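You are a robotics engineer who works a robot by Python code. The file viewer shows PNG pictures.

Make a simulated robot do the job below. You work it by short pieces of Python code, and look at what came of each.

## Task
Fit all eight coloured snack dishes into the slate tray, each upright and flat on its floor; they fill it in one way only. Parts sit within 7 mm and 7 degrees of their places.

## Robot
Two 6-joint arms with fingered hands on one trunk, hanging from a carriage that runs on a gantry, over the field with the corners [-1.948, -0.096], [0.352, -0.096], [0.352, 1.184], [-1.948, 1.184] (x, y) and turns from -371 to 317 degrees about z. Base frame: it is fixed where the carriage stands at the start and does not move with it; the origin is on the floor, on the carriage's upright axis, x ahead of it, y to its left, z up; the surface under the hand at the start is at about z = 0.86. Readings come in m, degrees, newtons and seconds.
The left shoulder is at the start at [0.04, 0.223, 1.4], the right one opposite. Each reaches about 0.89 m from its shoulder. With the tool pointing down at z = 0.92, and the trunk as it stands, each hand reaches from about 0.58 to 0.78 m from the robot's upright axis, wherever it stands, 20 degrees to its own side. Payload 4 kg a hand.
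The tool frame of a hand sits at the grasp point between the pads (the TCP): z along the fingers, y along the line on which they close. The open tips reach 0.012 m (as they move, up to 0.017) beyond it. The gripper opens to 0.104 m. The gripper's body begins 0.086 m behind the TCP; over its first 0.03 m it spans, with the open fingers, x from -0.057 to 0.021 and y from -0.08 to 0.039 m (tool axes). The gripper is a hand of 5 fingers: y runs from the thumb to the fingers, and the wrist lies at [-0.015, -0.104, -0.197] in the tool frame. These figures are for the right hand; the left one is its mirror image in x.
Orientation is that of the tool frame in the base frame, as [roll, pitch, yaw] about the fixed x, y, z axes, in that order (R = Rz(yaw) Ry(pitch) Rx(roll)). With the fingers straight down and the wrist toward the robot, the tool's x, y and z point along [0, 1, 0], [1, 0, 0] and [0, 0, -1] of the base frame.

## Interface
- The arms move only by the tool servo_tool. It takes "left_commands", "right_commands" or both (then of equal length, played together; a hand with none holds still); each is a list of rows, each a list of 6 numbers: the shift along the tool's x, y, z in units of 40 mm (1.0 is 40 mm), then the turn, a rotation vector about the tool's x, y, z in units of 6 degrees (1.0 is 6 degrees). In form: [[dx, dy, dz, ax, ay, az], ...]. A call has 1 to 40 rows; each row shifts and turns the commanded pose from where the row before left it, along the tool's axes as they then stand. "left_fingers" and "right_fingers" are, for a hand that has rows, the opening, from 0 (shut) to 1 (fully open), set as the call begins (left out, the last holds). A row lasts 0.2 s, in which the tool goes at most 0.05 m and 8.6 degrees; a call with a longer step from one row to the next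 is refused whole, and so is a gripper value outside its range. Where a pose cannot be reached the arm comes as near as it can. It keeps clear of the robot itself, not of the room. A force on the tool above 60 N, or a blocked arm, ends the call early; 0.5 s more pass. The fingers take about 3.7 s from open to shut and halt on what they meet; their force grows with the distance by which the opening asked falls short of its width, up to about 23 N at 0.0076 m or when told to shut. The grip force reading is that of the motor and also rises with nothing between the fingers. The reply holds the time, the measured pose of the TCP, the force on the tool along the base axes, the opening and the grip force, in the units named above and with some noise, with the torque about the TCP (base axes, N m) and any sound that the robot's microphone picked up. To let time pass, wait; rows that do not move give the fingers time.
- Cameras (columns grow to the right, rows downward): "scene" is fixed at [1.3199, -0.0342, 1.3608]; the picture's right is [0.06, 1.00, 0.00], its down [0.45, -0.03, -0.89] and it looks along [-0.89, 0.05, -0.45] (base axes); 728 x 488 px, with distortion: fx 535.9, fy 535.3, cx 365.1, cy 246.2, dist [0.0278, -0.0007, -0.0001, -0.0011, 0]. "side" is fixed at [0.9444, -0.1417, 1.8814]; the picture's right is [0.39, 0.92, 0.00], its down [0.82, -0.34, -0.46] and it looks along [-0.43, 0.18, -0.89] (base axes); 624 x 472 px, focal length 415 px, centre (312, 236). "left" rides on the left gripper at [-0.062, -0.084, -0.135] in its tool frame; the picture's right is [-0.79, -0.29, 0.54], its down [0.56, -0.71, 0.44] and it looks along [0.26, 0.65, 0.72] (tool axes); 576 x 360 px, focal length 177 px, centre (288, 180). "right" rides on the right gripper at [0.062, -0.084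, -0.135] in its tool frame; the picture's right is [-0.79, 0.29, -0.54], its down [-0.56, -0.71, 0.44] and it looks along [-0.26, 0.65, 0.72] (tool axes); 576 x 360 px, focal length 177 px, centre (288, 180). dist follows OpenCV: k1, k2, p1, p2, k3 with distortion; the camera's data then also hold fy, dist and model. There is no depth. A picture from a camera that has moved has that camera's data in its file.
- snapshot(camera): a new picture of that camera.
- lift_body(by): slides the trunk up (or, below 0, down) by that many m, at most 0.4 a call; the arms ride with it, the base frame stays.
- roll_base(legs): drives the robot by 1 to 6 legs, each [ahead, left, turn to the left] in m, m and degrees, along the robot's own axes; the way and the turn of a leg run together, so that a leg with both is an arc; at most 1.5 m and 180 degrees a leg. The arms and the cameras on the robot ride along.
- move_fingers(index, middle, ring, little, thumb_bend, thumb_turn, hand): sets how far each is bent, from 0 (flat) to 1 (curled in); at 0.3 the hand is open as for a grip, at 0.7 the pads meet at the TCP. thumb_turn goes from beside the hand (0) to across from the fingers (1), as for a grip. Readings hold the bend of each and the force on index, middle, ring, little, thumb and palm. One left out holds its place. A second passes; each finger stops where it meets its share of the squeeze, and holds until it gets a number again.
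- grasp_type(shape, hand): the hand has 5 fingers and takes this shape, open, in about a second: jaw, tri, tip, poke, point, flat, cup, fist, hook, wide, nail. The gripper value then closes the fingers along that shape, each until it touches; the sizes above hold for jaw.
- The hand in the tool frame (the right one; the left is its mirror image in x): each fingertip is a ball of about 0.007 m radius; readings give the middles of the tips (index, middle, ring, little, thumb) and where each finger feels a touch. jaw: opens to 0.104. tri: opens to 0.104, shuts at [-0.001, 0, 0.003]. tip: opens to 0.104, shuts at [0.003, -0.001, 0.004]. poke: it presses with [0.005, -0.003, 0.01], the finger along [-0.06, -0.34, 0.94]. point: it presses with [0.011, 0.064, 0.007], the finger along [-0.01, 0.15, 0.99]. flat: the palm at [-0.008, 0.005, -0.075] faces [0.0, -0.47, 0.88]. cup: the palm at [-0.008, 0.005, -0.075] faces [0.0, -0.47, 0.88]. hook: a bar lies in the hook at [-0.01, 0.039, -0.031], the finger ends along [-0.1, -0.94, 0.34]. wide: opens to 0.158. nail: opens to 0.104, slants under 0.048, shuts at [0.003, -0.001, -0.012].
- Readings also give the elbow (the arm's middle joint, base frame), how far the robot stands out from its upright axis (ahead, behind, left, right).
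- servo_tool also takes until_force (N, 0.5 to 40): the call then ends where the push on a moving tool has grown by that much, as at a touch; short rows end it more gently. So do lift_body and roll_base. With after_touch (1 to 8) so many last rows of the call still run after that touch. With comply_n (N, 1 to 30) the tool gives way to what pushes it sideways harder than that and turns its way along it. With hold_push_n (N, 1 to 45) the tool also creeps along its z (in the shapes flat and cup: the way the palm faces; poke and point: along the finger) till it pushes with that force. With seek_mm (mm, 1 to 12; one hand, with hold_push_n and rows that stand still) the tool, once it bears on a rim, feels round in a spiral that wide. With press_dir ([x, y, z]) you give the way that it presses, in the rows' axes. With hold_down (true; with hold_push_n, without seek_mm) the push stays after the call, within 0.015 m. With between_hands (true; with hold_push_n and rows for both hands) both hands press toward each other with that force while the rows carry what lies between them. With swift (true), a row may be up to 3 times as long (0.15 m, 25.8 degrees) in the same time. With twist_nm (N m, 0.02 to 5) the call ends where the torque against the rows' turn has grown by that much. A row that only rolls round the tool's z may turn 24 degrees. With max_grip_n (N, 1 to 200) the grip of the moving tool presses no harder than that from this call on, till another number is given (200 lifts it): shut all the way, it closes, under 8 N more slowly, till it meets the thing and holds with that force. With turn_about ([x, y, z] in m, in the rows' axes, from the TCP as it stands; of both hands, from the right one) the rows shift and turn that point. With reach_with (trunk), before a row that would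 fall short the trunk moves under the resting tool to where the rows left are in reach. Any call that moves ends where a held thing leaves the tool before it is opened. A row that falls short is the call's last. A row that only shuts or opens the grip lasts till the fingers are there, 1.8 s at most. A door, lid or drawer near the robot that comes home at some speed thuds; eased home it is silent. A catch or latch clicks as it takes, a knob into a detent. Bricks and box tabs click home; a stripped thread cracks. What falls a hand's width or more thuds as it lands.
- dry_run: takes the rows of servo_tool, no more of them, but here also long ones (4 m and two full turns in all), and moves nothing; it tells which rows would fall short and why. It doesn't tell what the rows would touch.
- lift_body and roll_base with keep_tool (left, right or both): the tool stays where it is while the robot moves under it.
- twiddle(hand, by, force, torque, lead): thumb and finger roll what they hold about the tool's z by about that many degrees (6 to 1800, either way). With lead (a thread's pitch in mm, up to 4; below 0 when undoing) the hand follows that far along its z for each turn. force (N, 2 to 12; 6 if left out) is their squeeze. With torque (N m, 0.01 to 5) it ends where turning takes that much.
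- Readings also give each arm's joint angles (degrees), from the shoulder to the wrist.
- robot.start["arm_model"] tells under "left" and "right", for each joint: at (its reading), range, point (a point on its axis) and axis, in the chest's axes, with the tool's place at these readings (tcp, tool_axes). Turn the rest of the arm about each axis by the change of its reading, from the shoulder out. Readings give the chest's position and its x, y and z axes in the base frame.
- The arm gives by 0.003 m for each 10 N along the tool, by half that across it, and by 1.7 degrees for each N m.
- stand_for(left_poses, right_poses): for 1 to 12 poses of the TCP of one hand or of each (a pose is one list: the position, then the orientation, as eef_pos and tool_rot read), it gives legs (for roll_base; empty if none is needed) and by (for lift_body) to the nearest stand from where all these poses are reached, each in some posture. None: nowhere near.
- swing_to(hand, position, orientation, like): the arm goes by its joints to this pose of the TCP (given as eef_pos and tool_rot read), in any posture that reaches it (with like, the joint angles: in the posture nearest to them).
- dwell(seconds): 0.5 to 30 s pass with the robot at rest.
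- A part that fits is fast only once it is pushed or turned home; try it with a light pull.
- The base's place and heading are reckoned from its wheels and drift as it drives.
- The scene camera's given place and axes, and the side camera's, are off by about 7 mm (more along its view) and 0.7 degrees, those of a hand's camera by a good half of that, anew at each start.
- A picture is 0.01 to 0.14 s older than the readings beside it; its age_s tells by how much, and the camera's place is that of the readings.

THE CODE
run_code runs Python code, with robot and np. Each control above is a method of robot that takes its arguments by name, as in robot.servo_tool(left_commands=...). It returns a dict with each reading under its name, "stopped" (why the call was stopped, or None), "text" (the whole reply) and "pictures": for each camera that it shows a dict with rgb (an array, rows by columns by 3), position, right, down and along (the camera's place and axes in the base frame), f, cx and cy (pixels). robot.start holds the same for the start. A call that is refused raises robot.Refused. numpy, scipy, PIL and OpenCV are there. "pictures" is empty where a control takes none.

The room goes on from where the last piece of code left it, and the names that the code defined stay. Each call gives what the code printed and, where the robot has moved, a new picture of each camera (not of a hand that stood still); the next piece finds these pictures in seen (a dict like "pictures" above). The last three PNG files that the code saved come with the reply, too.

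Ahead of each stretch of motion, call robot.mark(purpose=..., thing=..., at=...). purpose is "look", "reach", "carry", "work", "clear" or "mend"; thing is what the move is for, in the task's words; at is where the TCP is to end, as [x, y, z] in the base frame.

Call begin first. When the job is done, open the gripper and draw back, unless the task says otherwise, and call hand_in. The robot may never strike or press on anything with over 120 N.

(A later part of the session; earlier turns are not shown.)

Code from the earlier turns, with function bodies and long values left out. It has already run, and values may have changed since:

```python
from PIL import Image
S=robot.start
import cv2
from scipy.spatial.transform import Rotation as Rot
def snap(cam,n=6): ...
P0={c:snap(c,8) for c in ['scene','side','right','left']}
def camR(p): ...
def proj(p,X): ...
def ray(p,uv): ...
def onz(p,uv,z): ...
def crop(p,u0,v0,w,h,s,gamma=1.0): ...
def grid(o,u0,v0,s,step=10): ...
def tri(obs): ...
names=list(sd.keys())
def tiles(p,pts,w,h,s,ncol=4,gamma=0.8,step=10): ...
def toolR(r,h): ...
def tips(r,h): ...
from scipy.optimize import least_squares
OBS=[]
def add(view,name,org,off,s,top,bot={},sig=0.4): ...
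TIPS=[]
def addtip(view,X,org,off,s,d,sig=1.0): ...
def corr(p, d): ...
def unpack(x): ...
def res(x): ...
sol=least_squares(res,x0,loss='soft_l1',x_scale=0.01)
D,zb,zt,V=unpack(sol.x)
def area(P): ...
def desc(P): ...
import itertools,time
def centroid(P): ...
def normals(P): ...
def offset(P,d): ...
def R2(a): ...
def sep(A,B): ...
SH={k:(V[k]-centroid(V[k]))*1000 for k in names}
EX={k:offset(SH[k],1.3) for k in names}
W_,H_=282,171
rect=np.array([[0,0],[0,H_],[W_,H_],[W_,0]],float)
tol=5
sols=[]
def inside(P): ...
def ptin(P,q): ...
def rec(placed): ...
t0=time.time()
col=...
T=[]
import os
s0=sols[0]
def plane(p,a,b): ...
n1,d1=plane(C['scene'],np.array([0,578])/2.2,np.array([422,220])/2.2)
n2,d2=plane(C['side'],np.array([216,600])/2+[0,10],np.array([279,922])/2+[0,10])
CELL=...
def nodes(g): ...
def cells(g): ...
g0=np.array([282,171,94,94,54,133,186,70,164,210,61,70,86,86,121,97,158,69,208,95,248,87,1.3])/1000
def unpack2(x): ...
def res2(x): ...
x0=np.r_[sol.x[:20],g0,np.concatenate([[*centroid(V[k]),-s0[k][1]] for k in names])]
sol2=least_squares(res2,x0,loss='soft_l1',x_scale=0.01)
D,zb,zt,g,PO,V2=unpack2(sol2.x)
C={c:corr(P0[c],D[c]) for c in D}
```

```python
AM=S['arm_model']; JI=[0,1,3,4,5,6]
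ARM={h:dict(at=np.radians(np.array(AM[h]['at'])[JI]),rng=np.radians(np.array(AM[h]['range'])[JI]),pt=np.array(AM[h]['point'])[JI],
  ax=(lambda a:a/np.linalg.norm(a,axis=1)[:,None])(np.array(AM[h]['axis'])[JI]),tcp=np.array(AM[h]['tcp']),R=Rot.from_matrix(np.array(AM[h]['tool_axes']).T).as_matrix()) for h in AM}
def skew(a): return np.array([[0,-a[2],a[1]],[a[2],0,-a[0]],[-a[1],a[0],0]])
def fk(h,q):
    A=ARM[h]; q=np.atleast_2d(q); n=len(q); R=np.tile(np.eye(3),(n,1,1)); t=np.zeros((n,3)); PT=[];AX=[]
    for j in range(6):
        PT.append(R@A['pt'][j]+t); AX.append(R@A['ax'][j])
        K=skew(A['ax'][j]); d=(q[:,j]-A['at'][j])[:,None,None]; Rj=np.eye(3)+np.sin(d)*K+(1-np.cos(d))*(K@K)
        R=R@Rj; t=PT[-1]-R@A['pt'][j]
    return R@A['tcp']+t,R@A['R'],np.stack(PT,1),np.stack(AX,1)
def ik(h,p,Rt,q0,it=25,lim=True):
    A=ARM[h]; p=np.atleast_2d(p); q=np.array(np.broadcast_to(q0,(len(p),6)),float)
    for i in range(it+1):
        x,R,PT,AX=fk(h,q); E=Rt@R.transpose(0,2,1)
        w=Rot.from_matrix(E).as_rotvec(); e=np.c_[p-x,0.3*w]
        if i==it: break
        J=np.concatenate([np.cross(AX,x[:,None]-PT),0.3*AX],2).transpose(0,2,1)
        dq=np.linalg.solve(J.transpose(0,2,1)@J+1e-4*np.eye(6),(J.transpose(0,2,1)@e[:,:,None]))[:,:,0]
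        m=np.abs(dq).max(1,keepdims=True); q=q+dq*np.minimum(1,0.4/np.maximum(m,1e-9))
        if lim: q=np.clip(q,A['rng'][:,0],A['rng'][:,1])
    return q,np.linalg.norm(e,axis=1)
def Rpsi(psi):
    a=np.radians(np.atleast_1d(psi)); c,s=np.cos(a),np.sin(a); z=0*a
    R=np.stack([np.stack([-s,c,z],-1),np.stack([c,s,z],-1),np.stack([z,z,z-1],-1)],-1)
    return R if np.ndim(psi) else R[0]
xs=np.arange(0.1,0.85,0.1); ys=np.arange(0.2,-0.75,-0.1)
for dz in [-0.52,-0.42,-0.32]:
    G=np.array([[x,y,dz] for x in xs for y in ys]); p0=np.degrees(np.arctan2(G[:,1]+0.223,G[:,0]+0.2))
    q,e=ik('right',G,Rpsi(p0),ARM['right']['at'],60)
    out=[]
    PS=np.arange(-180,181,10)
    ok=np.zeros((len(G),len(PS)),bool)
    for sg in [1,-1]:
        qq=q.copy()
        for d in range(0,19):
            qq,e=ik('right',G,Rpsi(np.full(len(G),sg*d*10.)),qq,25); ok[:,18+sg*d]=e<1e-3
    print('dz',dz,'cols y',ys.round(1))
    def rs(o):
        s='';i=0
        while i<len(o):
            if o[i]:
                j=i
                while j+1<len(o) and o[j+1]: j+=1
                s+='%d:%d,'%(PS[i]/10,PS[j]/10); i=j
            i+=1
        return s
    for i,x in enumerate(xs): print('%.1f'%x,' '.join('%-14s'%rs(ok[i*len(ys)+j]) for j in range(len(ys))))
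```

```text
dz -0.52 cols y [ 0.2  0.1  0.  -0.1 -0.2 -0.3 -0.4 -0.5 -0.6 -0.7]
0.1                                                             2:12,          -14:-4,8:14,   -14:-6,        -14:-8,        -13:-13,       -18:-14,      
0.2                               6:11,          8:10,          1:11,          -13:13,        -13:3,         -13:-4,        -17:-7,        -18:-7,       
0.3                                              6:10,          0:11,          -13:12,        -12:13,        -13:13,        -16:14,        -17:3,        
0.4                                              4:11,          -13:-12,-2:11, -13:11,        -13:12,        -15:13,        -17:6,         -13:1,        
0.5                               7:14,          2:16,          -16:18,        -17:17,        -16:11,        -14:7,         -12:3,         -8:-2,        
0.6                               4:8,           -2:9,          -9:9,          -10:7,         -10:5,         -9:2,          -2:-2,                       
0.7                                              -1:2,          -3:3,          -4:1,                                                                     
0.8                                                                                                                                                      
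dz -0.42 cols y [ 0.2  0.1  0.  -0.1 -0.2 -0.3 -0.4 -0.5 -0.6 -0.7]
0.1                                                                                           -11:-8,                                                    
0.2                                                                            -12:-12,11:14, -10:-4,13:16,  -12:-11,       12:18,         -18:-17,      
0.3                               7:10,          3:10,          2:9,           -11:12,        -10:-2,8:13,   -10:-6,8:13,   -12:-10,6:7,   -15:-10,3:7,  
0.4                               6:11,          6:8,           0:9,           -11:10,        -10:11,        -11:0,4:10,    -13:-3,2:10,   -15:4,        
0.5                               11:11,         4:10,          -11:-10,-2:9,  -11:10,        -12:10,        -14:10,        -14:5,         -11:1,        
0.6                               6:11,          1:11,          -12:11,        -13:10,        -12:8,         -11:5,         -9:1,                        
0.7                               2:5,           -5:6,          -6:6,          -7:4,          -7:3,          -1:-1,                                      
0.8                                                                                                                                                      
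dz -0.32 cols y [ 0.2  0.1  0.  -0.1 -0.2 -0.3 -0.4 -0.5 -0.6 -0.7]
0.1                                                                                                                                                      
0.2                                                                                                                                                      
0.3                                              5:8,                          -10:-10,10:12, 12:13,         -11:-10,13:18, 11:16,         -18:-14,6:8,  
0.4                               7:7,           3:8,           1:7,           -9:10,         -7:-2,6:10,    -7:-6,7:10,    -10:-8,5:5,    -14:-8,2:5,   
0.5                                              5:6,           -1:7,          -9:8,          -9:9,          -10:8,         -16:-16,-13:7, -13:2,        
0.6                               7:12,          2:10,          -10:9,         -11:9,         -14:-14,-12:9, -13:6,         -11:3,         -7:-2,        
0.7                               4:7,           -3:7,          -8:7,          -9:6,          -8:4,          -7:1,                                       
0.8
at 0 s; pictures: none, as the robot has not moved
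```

```python
t0=time.time()
gx=np.arange(0.0,0.801,0.04); gy=np.arange(-0.84,0.241,0.04); gz=np.arange(-0.75,-0.34,0.05); gp=np.arange(-200,201,10)
G=np.array([[x,y,z] for x in gx for y in gy for z in gz])
keep=np.linalg.norm(G+[0,0,0.197]-[0.04,-0.223,0],axis=1)<0.80
Gk=G[keep]; print(len(Gk))
def margin(h,q):
    A=ARM[h]; m=np.degrees(np.minimum(q-A['rng'][:,0],A['rng'][:,1]-q)); m[:,2]=np.minimum(m[:,2],np.degrees(q[:,2])-25)
    return np.minimum(m.min(1),-np.degrees(q[:,4])-10)
MG=np.full((len(G),len(gp)),-30.); QT=np.zeros((len(G),len(gp),6),np.float32)
q0,e=ik('right',Gk,Rpsi(np.zeros(len(Gk))),ARM['right']['at'],30)
for sg in [1,-1]:
    qq=q0.copy()
    for d in range(0,21):
        qq=np.clip(qq,ARM['right']['rng'][:,0]-0.5,ARM['right']['rng'][:,1]+0.5); qq[:,2]=np.maximum(qq[:,2],0.6); qq[:,4]=np.minimum(qq[:,4],-0.2)
        qq,e=ik('right',Gk,Rpsi(np.full(len(Gk),sg*d*10.)),qq,8,lim=False)
        MG[keep,20+sg*d]=np.where(e<2e-3,np.maximum(margin('right',qq),-30),-30); QT[keep,20+sg*d]=qq
MG=MG.reshape(len(gx),len(gy),len(gz),len(gp)); QT=QT.reshape(len(gx),len(gy),len(gz),len(gp),6)
print(time.time()-t0)
for iz in [2,3,4,5]:
    print(gz[iz]); print((MG[:,:,iz]>4).sum(-1))
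```

```text
4207
7.8076512813568115
-0.6499999999999999
[[ 0  1  7  9  0  0  7  8  1  1  1 27 25 24 24 18 13 12 10  5  0  0  0  0  0  0  0  0]
 [ 0  1  6 10 12  0  7  8  1 13 29 28 14 28 29 23 19 18 11  4  0  0  0  0  0  0  0  0]
 [ 0  0  7  1 12 15 21 21 13 28 28 27 28 29 30 23 19 17 11  4  0  0  0  0  0  0  0  0]
 [ 0  0  7 11  3  5 11 14 14 27 28 28 29 30 31 25 20 17 12  4  0  0  0  0  0  0  0  0]
 [ 0  0  6  9 13 19 22 29 28 30 29 31 33 33 32 27 21 16 12  6  0  0  0  0  0  0  0  0]
 [ 0  0  5  9 12 16 23 28 30 30 34 33 33 32 32 28 21 17 13  7  0  0  0  0  0  0  0  0]
 [ 0  0  4 10 13 16 21 26 33 33 33 34 32 32 31 31 22 17 14  8  0  0  0  0  0  0  0  0]
 [ 0  0  0  8 12 16 21 25 29 32 33 34 34 32 32 32 23 18 15 10  0  0  0  0  0  0  0  0]
 [ 0  0  0  4 10 14 18 21 25 30 33 33 34 33 33 34 26 18 16 11  5  0  0  0  0  0  0  0]
 [ 0  0  0  0  7 11 15 18 21 25 29 33 33 33 33 34 28 20 17 13  8  0  0  0  0  0  0  0]
 [ 0  0  0  0  0  8 12 15 17 20 23 26 29 31 33 33 33 20 15 12  9  0  0  0  0  0  0  0]
 [ 0  0  0  0  0  0  7 11 14 16 19 20 22 23 24 25 24 17 13 10  7  4  0  0  0  0  0  0]
 [ 0  0  0  0  0  0  0  7 10 13 14 17 18 19 20 19 20 19 12  9  6  3  0  0  0  0  0  0]
 [ 0  0  0  0  0  0  0  0  4  8 10 12 14 15 14 15 15 15 13  8  5  3  0  0  0  0  0  0]
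 [ 0  0  0  0  0  0  0  0  0  0  4  7  9 10 10 11 10  9  9  7  4  0  0  0  0  0  0  0]
 [ 0  0  0  0  0  0  0  0  0  0  0  0  0  1  3  4  3  2  0  0  0  0  0  0  0  0  0  0]
 [ 0  0  0  0  0  0  0  0  0  0  0  0  0  0  0  0  0  0  0  0  0  0  0  0  0  0  0  0]
 [ 0  0  0  0  0  0  0  0  0  0  0  0  0  0  0  0  0  0  0  0  0  0  0  0  0  0  0  0]
 [ 0  0  0  0  0  0  0  0  0  0  0  0  0  0  0  0  0  0  0  0  0  0  0  0  0  0  0  0]
 [ 0  0  0  0  0  0  0  0  0  0  0  0  0  0  0  0  0  0  0  0  0  0  0  0  0  0  0  0]
 [ 0  0  0  0  0  0  0  0  0  0  0  0  0  0  0  0  0  0  0  0  0  0  0  0  0  0  0  0]]
-0.5999999999999999
[[ 3  7  9  0  0  6  6  0  0  0  7  8 16 16 15  9  9  7  4  0  0  0  0  0  0  0  0  0]
 [ 3  1 10  0  0  6  7  1  0 13 19 20 20 20 18 11 11 10  8  0  0  0  0  0  0  0  0  0]
 [ 4  7  1 13  0  6  7  1  2 26 25 25 25 25 24 20 16 13  9  0  0  0  0  0  0  0  0  0]
 [ 4  8 12 12 15 20 20 13 28 29 15 14 28 30 31 20 14 12  8  0  0  0  0  0  0  0  0  0]
 [ 0  7 11 15 14  7 28 19 14 14 27 31 30 30 29 19 14 11  9  0  0  0  0  0  0  0  0  0]
 [ 0  0 11 14 19 24 28 29 29 29 31 29 29 28 29 19 13 11  8  0  0  0  0  0  0  0  0  0]
 [ 0  0  0 14 17 21 26 31 32 31 30 29 28 28 28 19 13 11  9  3  0  0  0  0  0  0  0  0]
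 [ 0  0  9 14 18 22 27 32 33 30 30 28 28 28 27 20 14 11  9  6  0  0  0  0  0  0  0  0]
 [ 0  0  0 11 15 19 22 28 33 31 29 29 28 27 27 23 14 12 10  8  0  0  0  0  0  0  0  0]
 [ 0  0  0  8 12 16 19 23 28 33 33 29 29 29 27 28 17 13 11 10  0  0  0  0  0  0  0  0]
 [ 0  0  0  5 10 13 17 20 23 26 30 33 33 31 30 30 20 15 16 12  6  0  0  0  0  0  0  0]
 [ 0  0  0  0  6 10 14 17 19 22 24 27 30 32 33 33 29 21 15 12  8  0  0  0  0  0  0  0]
 [ 0  0  0  0  0  5  9 13 16 17 20 21 23 24 25 25 25 16 12 10  7  4  0  0  0  0  0  0]
 [ 0  0  0  0  0  0  4  8 11 13 16 17 18 19 20 20 20 15 11  9  6  3  0  0  0  0  0  0]
 [ 0  0  0  0  0  0  0  0  6 10 11 13 14 15 16 15 16 15 11  8  4  2  0  0  0  0  0  0]
 [ 0  0  0  0  0  0  0  0  0  1  6  8  9 11 11 11 11 11 10  7  4  1  0  0  0  0  0  0]
 [ 0  0  0  0  0  0  0  0  0  0  0  0  0  4  5  5  5  4  2  0  0  0  0  0  0  0  0  0]
 [ 0  0  0  0  0  0  0  0  0  0  0  0  0  0  0  0  0  0  0  0  0  0  0  0  0  0  0  0]
 [ 0  0  0  0  0  0  0  0  0  0  0  0  0  0  0  0  0  0  0  0  0  0  0  0  0  0  0  0]
 [ 0  0  0  0  0  0  0  0  0  0  0  0  0  0  0  0  0  0  0  0  0  0  0  0  0  0  0  0]
 [ 0  0  0  0  0  0  0  0  0  0  0  0  0  0  0  0  0  0  0  0  0  0  0  0  0  0  0  0]]
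-0.5499999999999998
[[ 1  0  0  0  3  0  3  0  0  0  4  5  6 10  7  4  5  4  2  0  0  0  0  0  0  0  0  0]
 [ 7  0  0  0  3  3  9  9  4  5  6  7  7 12  7  5  6  6  4  0  0  0  0  0  0  0  0  0]
 [ 8  0  0  0  4  4  6 14 15  8  8  8  9 16 10  7  8  8  5  0  0  0  0  0  0  0  0  0]
 [ 7  2  1  0  0  5  8 12 20  0 10 10 19 22 18 15 12  9  6  0  0  0  0  0  0  0  0  0]
 [ 9 11  3  2 14  5 15 23 17 11 11 23 28 27 22 15 11  9  6  0  0  0  0  0  0  0  0  0]
 [ 7 11 14 14 16 20 15 14 13 13 24 28 27 27 21 15 11  9  6  0  0  0  0  0  0  0  0  0]
 [ 6  0  0 16 21  9 27 14 24 25 28 26 27 26 23 14 11  9  5  0  0  0  0  0  0  0  0  0]
 [ 0  0  0  0 20 24 28 27 28 27 27 26 25 26 26 14 12  8  6  0  0  0  0  0  0  0  0  0]
 [ 0  6 12 16 19 23 28 29 27 26 26 25 25 26 25 16 12  9  6  4  0  0  0  0  0  0  0  0]
 [ 0  0  0  0 17 20 24 30 28 27 26 26 25 25 25 18 12 10  8  5  0  0  0  0  0  0  0  0]
 [ 0  0  6 10 14 17 21 24 29 29 27 26 25 25 25 22 13 11  8  7  0  0  0  0  0  0  0  0]
 [ 0  0  0  7 11 14 18 20 23 27 30 29 27 27 25 25 15 12 10  9  6  0  0  0  0  0  0  0]
 [ 0  0  0  0  7 11 14 17 20 21 24 27 29 31 33 33 27 19 15 12  8  0  0  0  0  0  0  0]
 [ 0  0  0  0  0  7 10 13 15 17 20 21 22 24 24 25 25 14 12  9  7  3  0  0  0  0  0  0]
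 [ 0  0  0  0  0  0  5  9 11 14 16 17 18 19 20 20 20 14 11  8  5  3  0  0  0  0  0  0]
 [ 0  0  0  0  0  0  0  0  6 10 11 13 14 15 15 15 15 15 10  6  4  2  0  0  0  0  0  0]
 [ 0  0  0  0  0  0  0  0  0  0  5  8  9 10 10 11 11 10  9  6  4  0  0  0  0  0  0  0]
 [ 0  0  0  0  0  0  0  0  0  0  0  0  0  2  4  5  4  3  0  0  0  0  0  0  0  0  0  0]
 [ 0  0  0  0  0  0  0  0  0  0  0  0  0  0  0  0  0  0  0  0  0  0  0  0  0  0  0  0]
 [ 0  0  0  0  0  0  0  0  0  0  0  0  0  0  0  0  0  0  0  0  0  0  0  0  0  0  0  0]
 [ 0  0  0  0  0  0  0  0  0  0  0  0  0  0  0  0  0  0  0  0  0  0  0  0  0  0  0  0]]
-0.4999999999999998
[[ 0  0  0  0  4  0  0  0  0  0  0  3  4  4  1  0  0  0  0  0  0  0  0  0  0  0  0  0]
 [ 0  0  0  1  7  0  0  0  0  0  4  4  5  4  0  0  0  0  0  0  0  0  0  0  0  0  0  0]
 [ 0  0  0  2  8  7  0  0  0  4  5  0  0  7  4  3  0  1  0  0  0  0  0  0  0  0  0  0]
 [ 1  0  0  0  5 11  7  0  0  0  0  0  7  9  6  6  2  1  0  0  0  0  0  0  0  0  0  0]
 [10  1  2  3  5  7  0 10  7  6  8  9 10 20 17 14  6  4  0  0  0  0  0  0  0  0  0  0]
 [10  3  2  3 10 19 16 14  7  8  0 10 14 26 17 13  9  7  2  0  0  0  0  0  0  0  0  0]
 [10 13  3  4  6  3 12  0  8  0  0 14 25 25 17 13  9  6  3  0  0  0  0  0  0  0  0  0]
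 [ 8 13 12 14 22  4  0  0  0 14 18 24 24 25 18 13 10  6  4  0  0  0  0  0  0  0  0  0]
 [ 6 11  0 13 21 23 23 22 23 24 24 24 23 23 21 13 10  7  4  0  0  0  0  0  0  0  0  0]
 [ 0  0 13 17 20 24 24 25 24 24 23 23 23 23 23 13 11  7  5  1  0  0  0  0  0  0  0  0]
 [ 0  0  0 14 17 21 25 25 25 24 24 23 23 22 22 15 11  8  5  4  0  0  0  0  0  0  0  0]
 [ 0  0  6 11 15 17 20 24 26 25 23 23 23 23 23 19 12  9  7  5  0  0  0  0  0  0  0  0]
 [ 0  0  0  7 11 14 17 20 22 26 26 25 25 23 23 23 13 11  9  7  6  0  0  0  0  0  0  0]
 [ 0  0  0  0  7 11 13 16 18 21 23 25 27 29 27 27 20 14 13 11  7  2  0  0  0  0  0  0]
 [ 0  0  0  0  0  7 10 12 15 17 18 21 22 23 23 23 23 13 11  8  6  3  0  0  0  0  0  0]
 [ 0  0  0  0  0  0  4  8 11 12 15 16 16 18 18 18 19 13 10  7  5  2  0  0  0  0  0  0]
 [ 0  0  0  0  0  0  0  0  6  8 10 12 12 13 14 14 14 14  9  7  5  2  0  0  0  0  0  0]
 [ 0  0  0  0  0  0  0  0  0  0  3  6  7  9 10  9  9  8  8  5  3  0  0  0  0  0  0  0]
 [ 0  0  0  0  0  0  0  0  0  0  0  0  0  0  0  0  0  0  0  0  0  0  0  0  0  0  0  0]
 [ 0  0  0  0  0  0  0  0  0  0  0  0  0  0  0  0  0  0  0  0  0  0  0  0  0  0  0  0]
 [ 0  0  0  0  0  0  0  0  0  0  0  0  0  0  0  0  0  0  0  0  0  0  0  0  0  0  0  0]]
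at 0 s; pictures: none, as the robot has not moved
```

```python
from scipy.ndimage import map_coordinates
MGf=MG.reshape(-1,len(gp)); QTf=QT.reshape(-1,len(gp),6)
for ref in [(8,14,2),(6,9,2),(10,17,2)]:
  for ip in range(len(gp)):
    for sh in [0,-3,3]:
        jp=int(np.clip(ip+sh,5,35)); seed=QT[ref][jp].astype(float)
        if MG[ref][jp]<-10: continue
        bad=keep&(MGf[:,ip]<-20)
        qq,e=ik('right',G[bad],Rpsi(np.full(bad.sum(),float(gp[ip]))),seed,12,lim=False)
        m=np.where((e<2e-3)&(np.abs(qq[:,5]-seed[5])<2),np.maximum(margin('right',qq),-30),-30); idx=np.where(bad)[0]; u=m>MGf[idx,ip]
        MGf[idx[u],ip]=m[u]; QTf[idx[u],ip]=qq[u]
print((MG[:,:,3]>4).sum(-1)[:14])
print(np.degrees(QT[8,14,2,::2]).round(0))
```

```text
[[ 3  7  9 13 10 17 16 18 17 15 15 15 16 16 15  9  9  7  4  0  0  0  0  0  0  0  0  0]
 [ 3  8 10 12 14 20 21 21 21 21 19 20 20 20 18 11 11 10  8  0  0  0  0  0  0  0  0  0]
 [ 4  7 10 14 18 23 23 25 27 26 25 25 25 25 24 20 16 13  9  0  0  0  0  0  0  0  0  0]
 [ 4  8 12 14 18 25 25 27 28 29 28 27 28 30 31 20 14 12  8  0  0  0  0  0  0  0  0  0]
 [ 0  7 11 15 19 22 28 28 28 27 27 31 30 30 29 19 14 11  9  0  0  0  0  0  0  0  0  0]
 [ 0  8 11 15 19 24 28 29 29 29 31 29 29 28 29 19 13 11  8  0  0  0  0  0  0  0  0  0]
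 [ 0  5 11 14 17 21 26 31 32 31 30 29 28 28 28 19 13 11  9  3  0  0  0  0  0  0  0  0]
 [ 0  0  9 14 18 22 27 32 33 30 30 28 28 28 27 20 14 11  9  6  0  0  0  0  0  0  0  0]
 [ 0  0  7 11 15 19 22 28 33 31 29 29 28 27 27 23 14 12 10  8  0  0  0  0  0  0  0  0]
 [ 0  0  0  8 12 16 19 23 28 33 33 29 29 29 27 28 17 13 11 10  0  0  0  0  0  0  0  0]
 [ 0  0  0  5 10 13 17 20 23 26 30 33 33 31 30 30 20 15 16 12  6  0  0  0  0  0  0  0]
 [ 0  0  0  0  6 10 14 17 19 22 24 27 30 32 33 33 29 21 15 12  8  0  0  0  0  0  0  0]
 [ 0  0  0  0  0  5  9 13 16 17 20 21 23 24 25 25 25 16 12 10  7  4  0  0  0  0  0  0]
 [ 0  0  0  0  0  0  4  8 11 13 16 17 18 19 20 20 20 15 11  9  6  3  0  0  0  0  0  0]]
[[  11.    2.   64.   14. -110.  200.]
 [  11.   -2.   61.   -2. -110.  181.]
 [   9.   -6.   61.  -17. -106.  163.]
 [   5.   -9.   64.  -30. -100.  146.]
 [  -0.  -11.   68.  -42.  -91.  130.]
 [  -6.  -12.   72.  -50.  -79.  115.]
 [ -12.  -12.   77.  -53.  -67.  100.]
 [ -17.  -10.   82.  -52.  -53.   84.]
 [ -21.   -7.   86.  -44.  -41.   63.]
 [ -23.   -4.   90.  -25.  -34.   34.]
 [ -23.    2.   95.    1.  -35.    0.]
 [ -22.    8.   97.   25.  -41.  -29.]
 [ -19.   14.   96.   42.  -50.  -52.]
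 [ -14.   17.   93.   52.  -63.  -72.]
 [  -8.   17.   87.   55.  -76.  -89.]
 [  -1.   15.   81.   51.  -89. -106.]
 [   5.   11.   74.   42. -100. -123.]
 [   9.    7.   68.   29. -107. -142.]
 [  11.    2.   64.   14. -110. -160.]
 [  11.   -2.   61.   -2. -110. -179.]
 [   9.   -6.   61.  -17. -106. -197.]]
at 0 s; pictures: none, as the robot has not moved
```

```python
TR=np.array([0.4557,-0.0452,np.radians(1.35)])
CE=cells(g); CC={k:centroid(CE[k]) for k in names}; LP={k:CE[k]-CC[k] for k in names}
def target(k,lay): 
    a=TR[2]+np.pi*lay; return np.r_[TR[:2]+R2(a)@CC[k],a]
def wrap(a): return (a+180)%360-180
def isouter(k,j):
    a,b=CELL[k][j],CELL[k][(j+1)%len(CELL[k])]; return a[0]!='i' and b[0]!='i'
FOOT={'thumb':np.array([[-10,-2],[10,-2],[10,-24],[0,-32],[-10,-24]])/1000,'fing':np.array([[-20,2],[-20,36],[17,36],[17,2]])/1000}
GR=[]
for k in names:
    P=LP[k]; n=normals(P); I=offset(P,-0.003)
    for j in range(len(P)):
        d=P[j]@n[j]; u=np.array([n[j][1],-n[j][0]])
        for h in ['right','left']:
            for side in [1,-1]: # 1: thumb inside (tool y = outward normal)
                y=n[j]*side; x=np.array([-y[1],y[0]]); F=FOOT['thumb' if side==1 else 'fing']*([1,1] if h=='right' else [-1,1])
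                for s in sorted(np.arange(-0.014,0.0141,0.002),key=abs):
                    c=n[j]*(d-0.0015)+u*s; Fp=c+F[:,:1]*x+F[:,1:]*y
                    wl=sorted([(P[j]-c)@u,(P[(j+1)%len(P)]-c)@u])
                    if max(ptin(I,q) for q in Fp)<0 and wl[0]<-0.017 and wl[1]>0.017:
                        GR.append(dict(k=k,j=j,h=h,side=side,c=c,ang=np.degrees(np.arctan2(y[1],y[0])),lever=d,s=s,outer=isouter(k,j))); break
def gpose(gr,po): return po[:2]+R2(po[2])@gr['c'],gr['ang']+np.degrees(po[2])
def sillok(h,p,psi):
    R=Rpsi(psi); m=1 if h=='right' else -1
    return min(p[1]+(R@[0.062*m,-0.084,-0.135])[1]-0.03,p[1]+(R@[-0.015*m,-0.104,-0.197])[1]-0.06)+0.445
def mlook(h,B,p,psi):
    d=p-B[:,:2]; c,s=np.cos(np.radians(B[:,2])),np.sin(np.radians(B[:,2])); x=c*d[:,0]+s*d[:,1]; y=-s*d[:,0]+c*d[:,1]; ps=wrap(psi-B[:,2])
    if h=='left': y=-y; ps=-ps
    return np.min([map_coordinates(MG,[(x-gx[0])/.04,(y-gy[0])/.04,(z-B[:,3]-gz[0])/.05,(ps-gp[0])/10],order=1,cval=-30) for z in [0.887,0.94]],0)
B=np.array([[x,y,th,z] for x in np.arange(0,0.351,0.05) for y in np.arange(-0.09,0.45,0.03) for th in np.arange(-120,1,7.5) for z in [1.4,1.44,1.48,1.52,1.56,1.6]])
for lay in [0,1]:
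    M=[]
    for gr in GR:
        a=gpose(gr,PO[gr['k']]); b=gpose(gr,target(gr['k'],lay))
        M.append(np.minimum(mlook(gr['h'],B,*a),mlook(gr['h'],B,*b)) if sillok(gr['h'],*a)>0 else np.full(len(B),-30.))
    M=np.array(M)
    for nm,f in [('any',lambda r:True),('outer',lambda r:r['outer']),('thumb in',lambda r:r['side']==1),('right only',lambda r:r['h']=='right'),('left only',lambda r:r['h']=='left')]:
        per=np.array([M[[r['k']==k and f(r) for r in GR]].max(0) for k in names]); sc_=per.min(0)+0.1*per.mean(0); i=np.argsort(-sc_)[:2]
        for ii in i: print(lay,nm,B[ii],per[:,ii].round(0))
print(names)
```

```text
0 any [   0.25    0.33 -120.      1.48] [-7. -6. 12. 21. 30. 10. 23. -5.]
0 any [   0.3     0.36 -120.      1.48] [-6. -2. 10.  9. 29. 13. 32. -8.]
0 outer [  0.35   0.06 -75.     1.6 ] [ -9.   0.   4. -14. -12.  25.  -2.  -1.]
0 outer [  0.35   0.03 -82.5    1.6 ] [-14.  -2.   0. -10. -11.  17.  -4.   5.]
0 thumb in [   0.3     0.3  -120.      1.48] [-13.  -4.  -2.  19.  23.  -8.  17.  -5.]
0 thumb in [   0.3     0.27 -120.      1.52] [-13.  -4. -12.  17.  21.   0.  23.  -3.]
0 right only [  0.35   0.42 -37.5    1.48] [ -6.  18.  24.  26.  32.  17.  14. -30.]
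0 right only [  0.35   0.42 -37.5    1.52] [  8.  23.  24.  31.  27.  18.  -9. -30.]
0 left only [   0.25    0.33 -120.      1.48] [-7. -6. 12. 21. 30. 10. 23. -5.]
0 left only [   0.3     0.36 -120.      1.48] [-6. -2. 10.  9. 29. 13. 32. -8.]
1 any [   0.25    0.33 -120.      1.48] [-7.  4.  7. 27. 15. 10. 15. -5.]
1 any [   0.3     0.36 -120.      1.44] [-9. -1. -8. 23. 15.  9.  8. 12.]
1 outer [   0.25    0.12 -105.      1.6 ] [-17. -10.  -9.   4.   6.   2.   3.  -9.]
1 outer [   0.3     0.24 -120.      1.56] [-17.   0. -18.  -0.   7.   2.   3. -10.]
1 thumb in [   0.3     0.3  -120.      1.48] [-13.  -4.  -2.  18.  17.  -9.  10.  -5.]
1 thumb in [   0.3     0.27 -120.      1.52] [-13.  -4. -12.  14.  19.   0.  13.  -3.]
1 right only [  0.35   0.39 -22.5    1.48] [-30.   3.   6.  19.  17.  13.  20. -30.]
1 right only [  0.3    0.36 -15.     1.48] [-30.   9.  10.  10.  13.  15.  20. -30.]
1 left only [   0.25    0.33 -120.      1.48] [-7.  4.  7. 27. 15. 10. 15. -5.]
1 left only [   0.3     0.36 -120.      1.44] [-9. -1. -8. 23. 15.  9.  8. 12.]
['orange', 'blue', 'red', 'pink', 'white', 'yellow', 'green', 'teal']
at 0 s; pictures: none, as the robot has not moved
```

```python
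t0=time.time()
B=np.array([[x,y,th,z] for x in np.arange(-0.25,0.351,0.05) for y in np.arange(-0.09,0.55,0.045) for th in np.arange(-130,61,10) for z in [1.44,1.5,1.55,1.6]])
MM={}
for lay in [0,1]:
    M=[]
    for gr in GR:
        a=gpose(gr,PO[gr['k']]); b=gpose(gr,target(gr['k'],lay))
        M.append(np.minimum(mlook(gr['h'],B,*a),mlook(gr['h'],B,*b)) if sillok(gr['h'],*a)>0 else np.full(len(B),-30.))
    MM[lay]=np.array(M)
def cover(per,n):
    for th in range(34,-1,-2):
        bits=((per>=th)*(1<<np.arange(8))[:,None]).sum(0); U=np.unique(bits); U=[u for u in U if not any((u|v)==v and u!=v for v in U)]
        r=[c for c in itertools.combinations(U,n) if np.bitwise_or.reduce(c)==255]
        if r: return th,[[(B[bits==u].mean(0).round(2).tolist(),[names[i] for i in range(8) if u>>i&1]) for u in c] for c in r[:3]]
    return None,[]
for lay in [0,1]:
    for nm,f in [('any',lambda r:True),('outer',lambda r:r['outer']),('right',lambda r:r['h']=='right'),('right outer',lambda r:r['h']=='right' and r['outer']),('right thumb',lambda r:r['h']=='right' and r['side']==1)]:
        per=np.array([MM[lay][[r['k']==k and f(r) for r in GR]].max(0) for k in names])
        print('==',lay,nm,per.max(1).round(0))
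        for n in [2,3]:
            th,r=cover(per,n); print(n,th,r[:1])
print(time.time()-t0)
```

```text
== 0 any [35. 41. 36. 39. 42. 41. 39. 29.]
2 18 [[([-0.18, 0.12, -39.41, 1.54], ['orange', 'blue', 'red', 'pink']), ([0.05, -0.09, -70.0, 1.5], ['white', 'yellow', 'green', 'teal'])]]
3 22 [[([-0.25, 0.09, -80.0, 1.55], ['orange', 'blue', 'red']), ([0.35, 0.4, -30.0, 1.55], ['blue', 'red', 'pink', 'white', 'yellow']), ([0.05, -0.09, 50.0, 1.44], ['yellow', 'green', 'teal'])]]
== 0 outer [20. 41. 35. 20. 35. 41. 39. 29.]
2 10 [[([0.05, 0.36, -10.0, 1.5], ['orange', 'blue', 'red', 'pink']), ([0.15, -0.02, -50.62, 1.52], ['white', 'yellow', 'green', 'teal'])]]
3 16 [[([-0.05, 0.34, 0.0, 1.5], ['orange', 'blue', 'red']), ([-0.15, 0.0, -70.0, 1.55], ['blue', 'pink']), ([0.1, -0.04, -70.0, 1.5], ['white', 'yellow', 'green', 'teal'])]]
== 0 right [26. 41. 36. 39. 42. 41. 32. 29.]
2 16 [[([-0.08, 0.28, 8.57, 1.54], ['orange', 'blue', 'red', 'pink']), ([0.1, -0.07, 50.0, 1.5], ['white', 'yellow', 'green', 'teal'])]]
3 22 [[([-0.18, 0.16, 30.0, 1.55], ['orange', 'blue', 'pink']), ([0.35, 0.4, -30.0, 1.55], ['blue', 'red', 'pink', 'white', 'yellow']), ([0.05, -0.09, 50.0, 1.44], ['yellow', 'green', 'teal'])]]
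== 0 right outer [20. 41. 35. 20. 35. 41. 32. 29.]
2 10 [[([0.05, 0.36, -10.0, 1.5], ['orange', 'blue', 'red', 'pink']), ([0.17, 0.06, 40.0, 1.52], ['white', 'yellow', 'green', 'teal'])]]
3 16 [[([-0.05, 0.34, 0.0, 1.5], ['orange', 'blue', 'red']), ([-0.08, 0.0, 20.0, 1.47], ['pink', 'white']), ([0.26, 0.16, 26.0, 1.51], ['yellow', 'green', 'teal'])]]
== 0 right thumb [25. 34. 36. 38. 42. 41. 32. 29.]
2 16 [[([-0.03, 0.29, 3.33, 1.53], ['orange', 'blue', 'red', 'pink']), ([0.1, -0.07, 50.0, 1.5], ['white', 'yellow', 'green', 'teal'])]]
3 22 [[([-0.2, 0.11, 40.0, 1.55], ['orange', 'blue']), ([0.22, 0.38, -23.33, 1.44], ['red', 'pink', 'white']), ([0.05, -0.09, 50.0, 1.44], ['yellow', 'green', 'teal'])]]
== 1 any [22. 34. 26. 38. 39. 34. 35. 14.]
2 12 [[([-0.0, 0.31, -110.0, 1.5], ['orange', 'blue', 'red', 'pink', 'white', 'yellow']), ([0.35, 0.18, -130.0, 1.5], ['pink', 'green', 'teal'])]]
3 12 [[([-0.0, 0.31, -110.0, 1.5], ['orange', 'blue', 'red', 'pink', 'white', 'yellow']), ([0.17, 0.4, -125.0, 1.52], ['orange', 'blue', 'pink', 'yellow', 'green']), ([0.35, 0.36, -130.0, 1.44], ['pink', 'white', 'teal'])]]
== 1 outer [18. 34. 24. 28. 25. 30. 28. 14.]
2 8 [[([-0.12, 0.16, -68.0, 1.5], ['orange', 'blue', 'red', 'pink']), ([-0.0, 0.05, 40.0, 1.44], ['white', 'yellow', 'green', 'teal'])]]
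3 10 [[([-0.2, 0.22, -90.0, 1.44], ['orange', 'blue', 'red']), ([0.3, 0.31, -10.0, 1.55], ['pink', 'white', 'yellow', 'green']), ([0.25, 0.27, -120.0, 1.44], ['red', 'teal'])]]
== 1 right [15. 24. 24. 35. 36. 31. 35. 11.]
2 8 [[([0.1, 0.36, -20.0, 1.5], ['orange', 'blue', 'red', 'pink']), ([-0.0, -0.02, 45.0, 1.44], ['white', 'yellow', 'green', 'teal'])]]
3 10 [[([0.2, 0.36, -30.0, 1.55], ['orange', 'blue', 'red']), ([0.2, 0.4, -20.0, 1.44], ['blue', 'red', 'pink', 'white', 'yellow']), ([0.05, 0.0, 40.0, 1.44], ['white', 'green', 'teal'])]]
== 1 right outer [15. 24. 24. 28. 25. 28. 28.  9.]
2 8 [[([0.1, 0.36, -20.0, 1.5], ['orange', 'blue', 'red', 'pink']), ([-0.0, 0.05, 40.0, 1.44], ['white', 'yellow', 'green', 'teal'])]]
3 8 [[([0.1, 0.36, -20.0, 1.5], ['orange', 'blue', 'red', 'pink']), ([-0.08, 0.27, 10.0, 1.47], ['orange', 'blue', 'white']), ([-0.0, 0.05, 40.0, 1.44], ['white', 'yellow', 'green', 'teal'])]]
== 1 right thumb [15. 24. 24. 35. 36. 28. 28. 11.]
2 8 [[([0.1, 0.36, -20.0, 1.5], ['orange', 'blue', 'red', 'pink']), ([0.02, -0.04, 45.0, 1.44], ['white', 'yellow', 'green', 'teal'])]]
3 10 [[([0.2, 0.36, -30.0, 1.55], ['orange', 'red']), ([0.2, 0.4, -20.0, 1.44], ['blue', 'red', 'pink', 'white', 'yellow']), ([0.05, 0.0, 40.0, 1.44], ['white', 'green', 'teal'])]]
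2.085758924484253
at 0 s; pictures: none, as the robot has not moved
```

```python
def tochest(Bs,p,psi):
    Bs=np.atleast_2d(Bs); d=np.array(p)[:2]-Bs[:,:2]; c,s=np.cos(np.radians(Bs[:,2])),np.sin(np.radians(Bs[:,2]))
    return np.c_[c*d[:,0]+s*d[:,1],-s*d[:,0]+c*d[:,1],p[2]-Bs[:,3]],wrap(psi-Bs[:,2])
def exq(Bs,p,psi):
    X,ps=tochest(Bs,p,psi); seed=QT[8,14,2][np.clip(np.round(ps/10).astype(int)+20,5,35)].astype(float)
    q,e=ik('right',X,Rpsi(ps),seed,14,lim=False); return q,np.where(e<1e-3,np.maximum(margin('right',q),-30),-30)
GRr=[r for r in GR if r['h']=='right']
def options(Bs,ks):
    out=[]
    for gr in GRr:
        if gr['k'] not in ks: continue
        a=gpose(gr,PO[gr['k']]); b=gpose(gr,target(gr['k'],0))
        if sillok('right',*a)<0: continue
        out.append((gr,np.min([exq(Bs,[*c[0],z],c[1])[1] for c in (a,b) for z in (0.887,0.94)],0),a,b))
    return out
BA=np.array([[x,y,th,z] for x in np.arange(0.05,0.351,0.05) for y in np.arange(-0.09,0.3,0.04) for th in np.arange(0,61,10) for z in [1.47,1.5,1.53]])
BB=np.array([[x,y,th,z] for x in np.arange(-0.25,0.15,0.05) for y in np.arange(0.0,0.4,0.04) for th in np.arange(-20,51,10) for z in [1.5,1.53,1.56]])
for Bs,ks in [(BA,names[4:]),(BB,names[:4])]:
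    O=options(Bs,ks)
    for nm,f in [('any',lambda r:True),('outer',lambda r:r['outer'])]:
        per=np.array([np.max([m for gr,m,a,b in O if gr['k']==k and f(gr)],0) for k in ks]); sc_=per.min(0)+0.1*per.mean(0); I=np.argsort(-sc_)[:5]
        print(nm,[(Bs[i].round(2).tolist(),per[:,i].min().round()) for i in I]); i=I[0]
        for gr,m,a,b in O:
            if m[i]>5: print('   ',gr['k'],gr['j'],CELL[gr['k']][gr['j']],CELL[gr['k']][(gr['j']+1)%len(CELL[gr['k']])],'side',gr['side'],'lever %.0f s %.0f m %.0f psi %.0f -> %.0f sill %.2f'%(gr['lever']*1000,gr['s']*1000,m[i],wrap(a[1]),wrap(b[1]),sillok('right',*a)))
print(onz(C['scene'],[(578,240),(727,420)],0),onz(C['side'],[(560,238)],0))
```

```text
any [([0.15, 0.07, 30.0, 1.47], np.float64(18.0)), ([0.05, -0.09, 50.0, 1.47], np.float64(18.0)), ([0.1, 0.03, 40.0, 1.47], np.float64(18.0)), ([0.1, -0.09, 60.0, 1.53], np.float64(17.0)), ([0.1, -0.09, 50.0, 1.5], np.float64(17.0))]
    white 0 b2 b1 side 1 lever 42 s 0 m 8 psi -168 -> -89 sill 0.11
    white 4 i3 i4 side 1 lever 47 s 0 m 10 psi -26 -> 53 sill 0.14
    white 5 i4 b2 side 1 lever 46 s 0 m 18 psi -72 -> 7 sill 0.18
    yellow 0 b3 i6 side -1 lever 24 s 0 m 18 psi 11 -> -22 sill 0.34
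    yellow 2 r D side 1 lever 26 s 0 m 27 psi 35 -> 1 sill 0.32
    yellow 3 D b3 side 1 lever 38 s 0 m 7 psi -55 -> -89 sill 0.42
    yellow 3 D b3 side -1 lever 38 s 0 m 15 psi 125 -> 91 sill 0.27
    green 2 i6 b3 side 1 lever 29 s 0 m 19 psi 33 -> -22 sill 0.17
    green 3 b3 b2 side 1 lever 47 s 6 m 10 psi -34 -> -89 sill 0.24
    green 4 b2 i4 side -1 lever 37 s 0 m 19 psi 62 -> 7 sill 0.09
    teal 2 i6 i5 side -1 lever 42 s 2 m 21 psi -97 -> 79 sill 0.19
    teal 4 t3 C side 1 lever 37 s 0 m 26 psi -85 -> 91 sill 0.11
outer [([0.2, 0.15, 30.0, 1.5], np.float64(11.0)), ([0.15, 0.07, 40.0, 1.5], np.float64(10.0)), ([0.2, 0.11, 30.0, 1.5], np.float64(10.0)), ([0.15, 0.11, 30.0, 1.47], np.float64(10.0)), ([0.15, 0.15, 30.0, 1.47], np.float64(10.0))]
    white 0 b2 b1 side 1 lever 42 s 0 m 11 psi -168 -> -89 sill 0.11
    yellow 0 b3 i6 side -1 lever 24 s 0 m 21 psi 11 -> -22 sill 0.34
    yellow 2 r D side 1 lever 26 s 0 m 20 psi 35 -> 1 sill 0.32
    yellow 3 D b3 side 1 lever 38 s 0 m 14 psi -55 -> -89 sill 0.42
    yellow 3 D b3 side -1 lever 38 s 0 m 14 psi 125 -> 91 sill 0.27
    green 0 i4 i5 side -1 lever 36 s 0 m 11 psi -7 -> -62 sill 0.23
    green 2 i6 b3 side 1 lever 29 s 0 m 14 psi 33 -> -22 sill 0.17
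    green 3 b3 b2 side 1 lever 47 s 6 m 18 psi -34 -> -89 sill 0.24
    green 4 b2 i4 side -1 lever 37 s 0 m 5 psi 62 -> 7 sill 0.09
    teal 2 i6 i5 side -1 lever 42 s 2 m 19 psi -97 -> 79 sill 0.19
    teal 4 t3 C side 1 lever 37 s 0 m 21 psi -85 -> 91 sill 0.11
any [([-0.15, 0.32, 10.0, 1.5], np.float64(23.0)), ([-0.2, 0.24, 20.0, 1.53], np.float64(23.0)), ([-0.1, 0.28, 10.0, 1.53], np.float64(22.0)), ([-0.05, 0.36, 0.0, 1.53], np.float64(22.0)), ([0.05, 0.36, -10.0, 1.56], np.float64(21.0))]
    orange 0 t2 i3 side 1 lever 28 s 0 m 23 psi 139 -> -9 sill 0.32
    blue 0 B t1 side -1 lever 48 s -4 m 17 psi -1 -> -89 sill 0.34
    blue 1 t1 i2 side 1 lever 32 s 0 m 28 psi 110 -> 23 sill 0.30
    blue 3 i1 l side 1 lever 39 s 0 m 16 psi -23 -> -111 sill 0.37
    blue 4 l B side -1 lever 37 s 0 m 30 psi 89 -> 1 sill 0.22
    red 1 l i1 side 1 lever 37 s -2 m 25 psi 63 -> 69 sill 0.03
    red 1 l i1 side -1 lever 37 s -4 m 18 psi -117 -> -111 sill 0.21
    red 3 b1 A side 1 lever 39 s 0 m 23 psi -95 -> -89 sill 0.17
    pink 2 i3 t2 side -1 lever 35 s 0 m 25 psi -103 -> -9 sill 0.19
    pink 4 t3 i5 side 1 lever 35 s 0 m 9 psi -76 -> 18 sill 0.13
outer [([0.05, 0.32, -10.0, 1.53], np.float64(12.0)), ([-0.0, 0.32, 0.0, 1.53], np.float64(13.0)), ([0.1, 0.32, -20.0, 1.53], np.float64(12.0)), ([0.05, 0.28, -10.0, 1.53], np.float64(11.0)), ([-0.0, 0.28, 0.0, 1.53], np.float64(11.0))]
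    orange 0 t2 i3 side 1 lever 28 s 0 m 16 psi 139 -> -9 sill 0.32
    orange 3 t1 t2 side 1 lever 33 s 0 m 12 psi -121 -> 91 sill 0.42
    blue 1 t1 i2 side 1 lever 32 s 0 m 15 psi 110 -> 23 sill 0.30
    blue 3 i1 l side 1 lever 39 s 0 m 13 psi -23 -> -111 sill 0.37
    blue 4 l B side -1 lever 37 s 0 m 28 psi 89 -> 1 sill 0.22
    red 1 l i1 side 1 lever 37 s -2 m 33 psi 63 -> 69 sill 0.03
    red 1 l i1 side -1 lever 37 s -4 m 15 psi -117 -> -111 sill 0.21
    red 3 b1 A side 1 lever 39 s 0 m 26 psi -95 -> -89 sill 0.17
    pink 0 i5 i4 side 1 lever 44 s 0 m 12 psi -156 -> -62 sill 0.05
    pink 1 i4 i3 side -1 lever 44 s -2 m 12 psi -41 -> 53 sill 0.15
    pink 2 i3 t2 side -1 lever 35 s 0 m 20 psi -103 -> -9 sill 0.19
    pink 3 t2 t3 side 1 lever 47 s 0 m 18 psi -3 -> 91 sill 0.05
    pink 4 t3 i5 side 1 lever 35 s 0 m 25 psi -76 -> 18 sill 0.13
[[-1.428   1.4089  0.    ]
 [-0.0037  1.3109  0.    ]] [[ 0.5215  1.3916 -0.    ]]
at 0 s; pictures: none, as the robot has not moved
```

```python
from scipy.special import erf
def T6(p): # x,y,yaw,z,rx,ry (tilt about base axes)
    return Rot.from_rotvec([p[4],p[5],0]).as_matrix()@Rot.from_rotvec([0,0,p[2]]).as_matrix(),np.array([p[0],p[1],p[3]])
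WT=0.003
def dish_pts(L,R,t,hh):
    z=np.ones((len(L),1))
    return np.vstack([np.c_[L,0*z],np.c_[L,hh*z],np.c_[offset(L,-WT/2),hh*z],np.c_[offset(L,-WT),hh*z]])@R.T+t
def tray_pts(tp,zb):
    # x,y,yaw,Wi,Hi,wall,top,floor
    q=np.array([[-1,-1],[-1,1],[1,1],[1,-1]])*.5; I=(q*tp[3:5])@R2(tp[2]).T+tp[:2]; O=(q*(tp[3:5]+2*tp[5]))@R2(tp[2]).T+tp[:2]; z=np.ones((4,1))
    b=tp[8]; I2=(q*(tp[3:5]+2*b))@R2(tp[2]).T+tp[:2]; O2=(q*(tp[3:5]+2*tp[5]-2*b))@R2(tp[2]).T+tp[:2]
    return np.vstack([np.c_[O,zb*z],np.c_[O2,(zb+tp[6]-b)*z],np.c_[I2,(zb+tp[6]-b)*z],np.c_[I,(zb+tp[7])*z]])
def facing(X,n,j,cam):
    a,b=X[j],X[(j+1)%n]; up=np.cross(X[2]-X[1],X[1]-X[0]); N=np.cross(up,b-a); N/=np.linalg.norm(N); v=cam['position']-(a+b)/2
    return N@v/np.linalg.norm(v)
def edges(kind,X,cam):
    n=len(X)//4; E=[]; f=[facing(X,n,j,cam) for j in range(n)]
    for j in range(n):
        j2=(j+1)%n
        if kind=='dish':
            E.append((2*n+j,2*n+j2,'rim',0))
            if f[j]>0.2: E.append((j,j2,'bot',0))
            if f[j]*f[j-1]<0 and max(f[j],f[j-1])>0.15: E.append((j,n+j,'vert',0))
        else:
            if f[j]>0.1: E+= [(j,j2,'bot',0),(2*n+j,2*n+j2,'itop',-1)]
            elif f[j]<0:
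                E.append((n+j,n+j2,'otop',1))
                if f[j]<-0.25: E.append((3*n+j,3*n+j2,'floor',0))
    return E
def silpt(A,Bq,s,sg,r,cam):
    P=A+(Bq-A)*s[:,None]
    if np.any(sg):
        m=np.cross(Bq-A,P-cam['position']); m/=np.linalg.norm(m,axis=-1,keepdims=True); P=P+m*(r*np.reshape(sg,(-1,1)))
    return P
def measure(kind,X,cam,mask=None,rng=2.0,sig=0.7,bev=0.0,seg=7):
    im=cam['rgb']; H,W=im.shape[:2]; out=[]; n=len(X)//4
    for ia,ib,ty,sg in edges(kind,X,cam):
        A,Bq=X[ia],X[ib]; ss=np.linspace(0,1,200); PP=silpt(A,Bq,ss,sg,bev,cam); U=proj(cam,PP)
        ok=((PP-cam['position'])@cam['along']>0.03)&(U[:,0]>6)&(U[:,0]<W-7)&(U[:,1]>6)&(U[:,1]<H-7)
        if ok.sum()<5: continue
        ss=ss[ok];U=U[ok]; d=np.linalg.norm(U-U[0],axis=1); mg=2.5 if ty=='vert' else 3.5; Lp=d[-1]-2*mg
        if Lp<3: continue
        m=max(1,int(round(Lp/(seg if kind=='dish' else 2*seg)))); u=(U[-1]-U[0])/d[-1]; nn=np.array([-u[1],u[0]])
        for i in range(m):
            s=np.interp(mg+Lp*(i+np.linspace(0,1,9))/m,d,ss); Q=proj(cam,silpt(A,Bq,s,sg,bev,cam)); w=0
            if ty=='rim':
                o=proj(cam,[X[ia-n]+(X[ib-n]-X[ia-n])*s[4],X[ia+n]+(X[ib+n]-X[ia+n])*s[4]]); w=abs((o[0]-o[1])@nn)/2
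            half=w+2.0; tt=np.arange(-half-rng,half+rng+.01,0.2); Z=Q[:,None]+tt[None,:,None]*nn
            if mask is not None:
                Zm=Z[:,np.abs(tt)<half]
                if map_coordinates(mask,[Zm[...,1],Zm[...,0]],order=0).any(): continue
            pr=np.stack([map_coordinates(im[...,c],[Z[...,1],Z[...,0]],order=1,mode='nearest').mean(0) for c in range(3)],1)
            nw=int(round(2*half/0.2))+1; t1=(np.arange(nw)-(nw-1)/2)*0.2; st=lambda x:0.5*(1+erf(x/(sig*1.414)))
            Am=np.c_[np.ones(nw),st(t1+w),st(t1-w)] if ty=='rim' else np.c_[np.ones(nw),st(t1)]
            Pm=np.eye(nw)-Am@np.linalg.pinv(Am); win=np.lib.stride_tricks.sliding_window_view(pr,nw,axis=0)
            rs=((win@Pm)**2).sum((1,2)); vs=((win-win.mean(2,keepdims=True))**2).sum((1,2)); cen=tt[:len(rs)]+(nw-1)*0.1
            sc_=(rs+nw*3*2)/(vs+nw*3*2)*(1+0.3*(cen/rng)**2); b=np.argmin(sc_)
            if b==0 or b==len(rs)-1 or sc_[b]>0.25: continue
            de=cen[b]+0.1*(sc_[b-1]-sc_[b+1])/(sc_[b-1]-2*sc_[b]+sc_[b+1])
            out.append((ia,ib,s[4],sg,nn[0],nn[1],Q[4]@nn+de,{'rim':0.3,'bot':0.5,'vert':0.4,'itop':0.5,'otop':0.3,'floor':0.5}[ty],*(Q[4]+de*nn)))
    return np.array(out).reshape(-1,10)
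def eres(M,X,cam,bev=0.0):
    if not len(M): return np.zeros(0)
    U=proj(cam,silpt(X[M[:,0].astype(int)],X[M[:,1].astype(int)],M[:,2],M[:,3],bev,cam)); return ((U*M[:,4:6]).sum(1)-M[:,6])/M[:,7]
def overlay(cam,objs,box,s,Ms=(),gamma=0.8,step=20):
    u0,v0,w,h=box; o=grid(crop(cam,u0,v0,w,h,s,gamma),u0,v0,s,step)
    def ln(a,b,c):
        P=a+(b-a)*np.linspace(0,1,30)[:,None]; P=P[(P-cam['position'])@cam['along']>0.02]
        if len(P)>1: cv2.polylines(o,[((proj(cam,P)-[u0,v0])*s*16).astype(np.int32)],False,c,1,cv2.LINE_AA,4)
    for kind,X in objs:
        n=len(X)//4
        for j in range(n):
            j2=(j+1)%n; f=facing(X,n,j,cam)
            if f>0: ln(X[j],X[j2],(0,255,255))
            if kind=='dish': ln(X[n+j],X[n+j2],(255,0,255)); ln(X[3*n+j],X[3*n+j2],(255,0,255))
            else:
                ln(X[n+j],X[n+j2],(255,128,0)); ln(X[2*n+j],X[2*n+j2],(255,128,0))
                if f<0: ln(X[3*n+j],X[3*n+j2],(0,255,0))
    for M in Ms:
        for q in M[:,8:10]: cv2.circle(o,tuple(((q-[u0,v0])*s).round().astype(int).tolist()),2,(0,0,255),-1)
    return o
DH=zt-zb
TP=np.array([0.4557,-0.0452,np.radians(1.35),0.281,0.171,0.008,0.018,0.005,0.002])
def DX(k,p): return dish_pts(LP[k],*T6(p),DH)
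W6={k:np.r_[PO[k],zb,0,0] for k in names}
t0=time.time()
for c,box,s,fn in [('side',(130,105,230,345),4,'a'),('scene',(25,170,375,280),4,'b'),('right',(0,30,290,210),5.5,'c')]:
    objs=[('dish',DX(k,W6[k])) for k in names]+[('tray',tray_pts(TP,zb))]
    Ms=[measure(kd,X,C[c],bev=TP[8]) for kd,X in objs]
    print(c,[(len(M),round(float(np.median(np.abs(eres(M,X,C[c],TP[8])))),2)) for M,(kd,X) in zip(Ms,objs) if len(M)])
    if c!='side': Image.fromarray(overlay(C[c],objs,box,s,Ms)).save(fn+'.png')
print(time.time()-t0)
for i in range(3):
    r=robot.snapshot(camera='right'); print([k for k in r.keys()][:6],r.get('right_eef_pos'),r['pictures']['right']['position'])
```

```text
side [(10, 0.73), (10, 0.69), (12, 0.55), (11, 0.46), (15, 0.81), (15, 0.8), (13, 1.65), (16, 0.21), (19, 2.04)]
scene [(13, 0.84), (15, 0.72), (16, 0.84), (14, 0.51), (21, 0.69), (32, 0.73), (34, 1.0), (37, 0.85), (30, 2.0)]
right [(28, 0.34), (27, 0.75), (20, 0.37), (11, 0.72), (26, 1.37)]
1.8777220249176025
['stopped', 'text', 'taken', 'pictures'] None [ 0.4092 -0.3382  1.245 ]
['stopped', 'text', 'taken', 'pictures'] None [ 0.4092 -0.3382  1.245 ]
['stopped', 'text', 'taken', 'pictures'] None [ 0.4092 -0.3382  1.245 ]
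at 0 s; pictures: b.png, c.png
```

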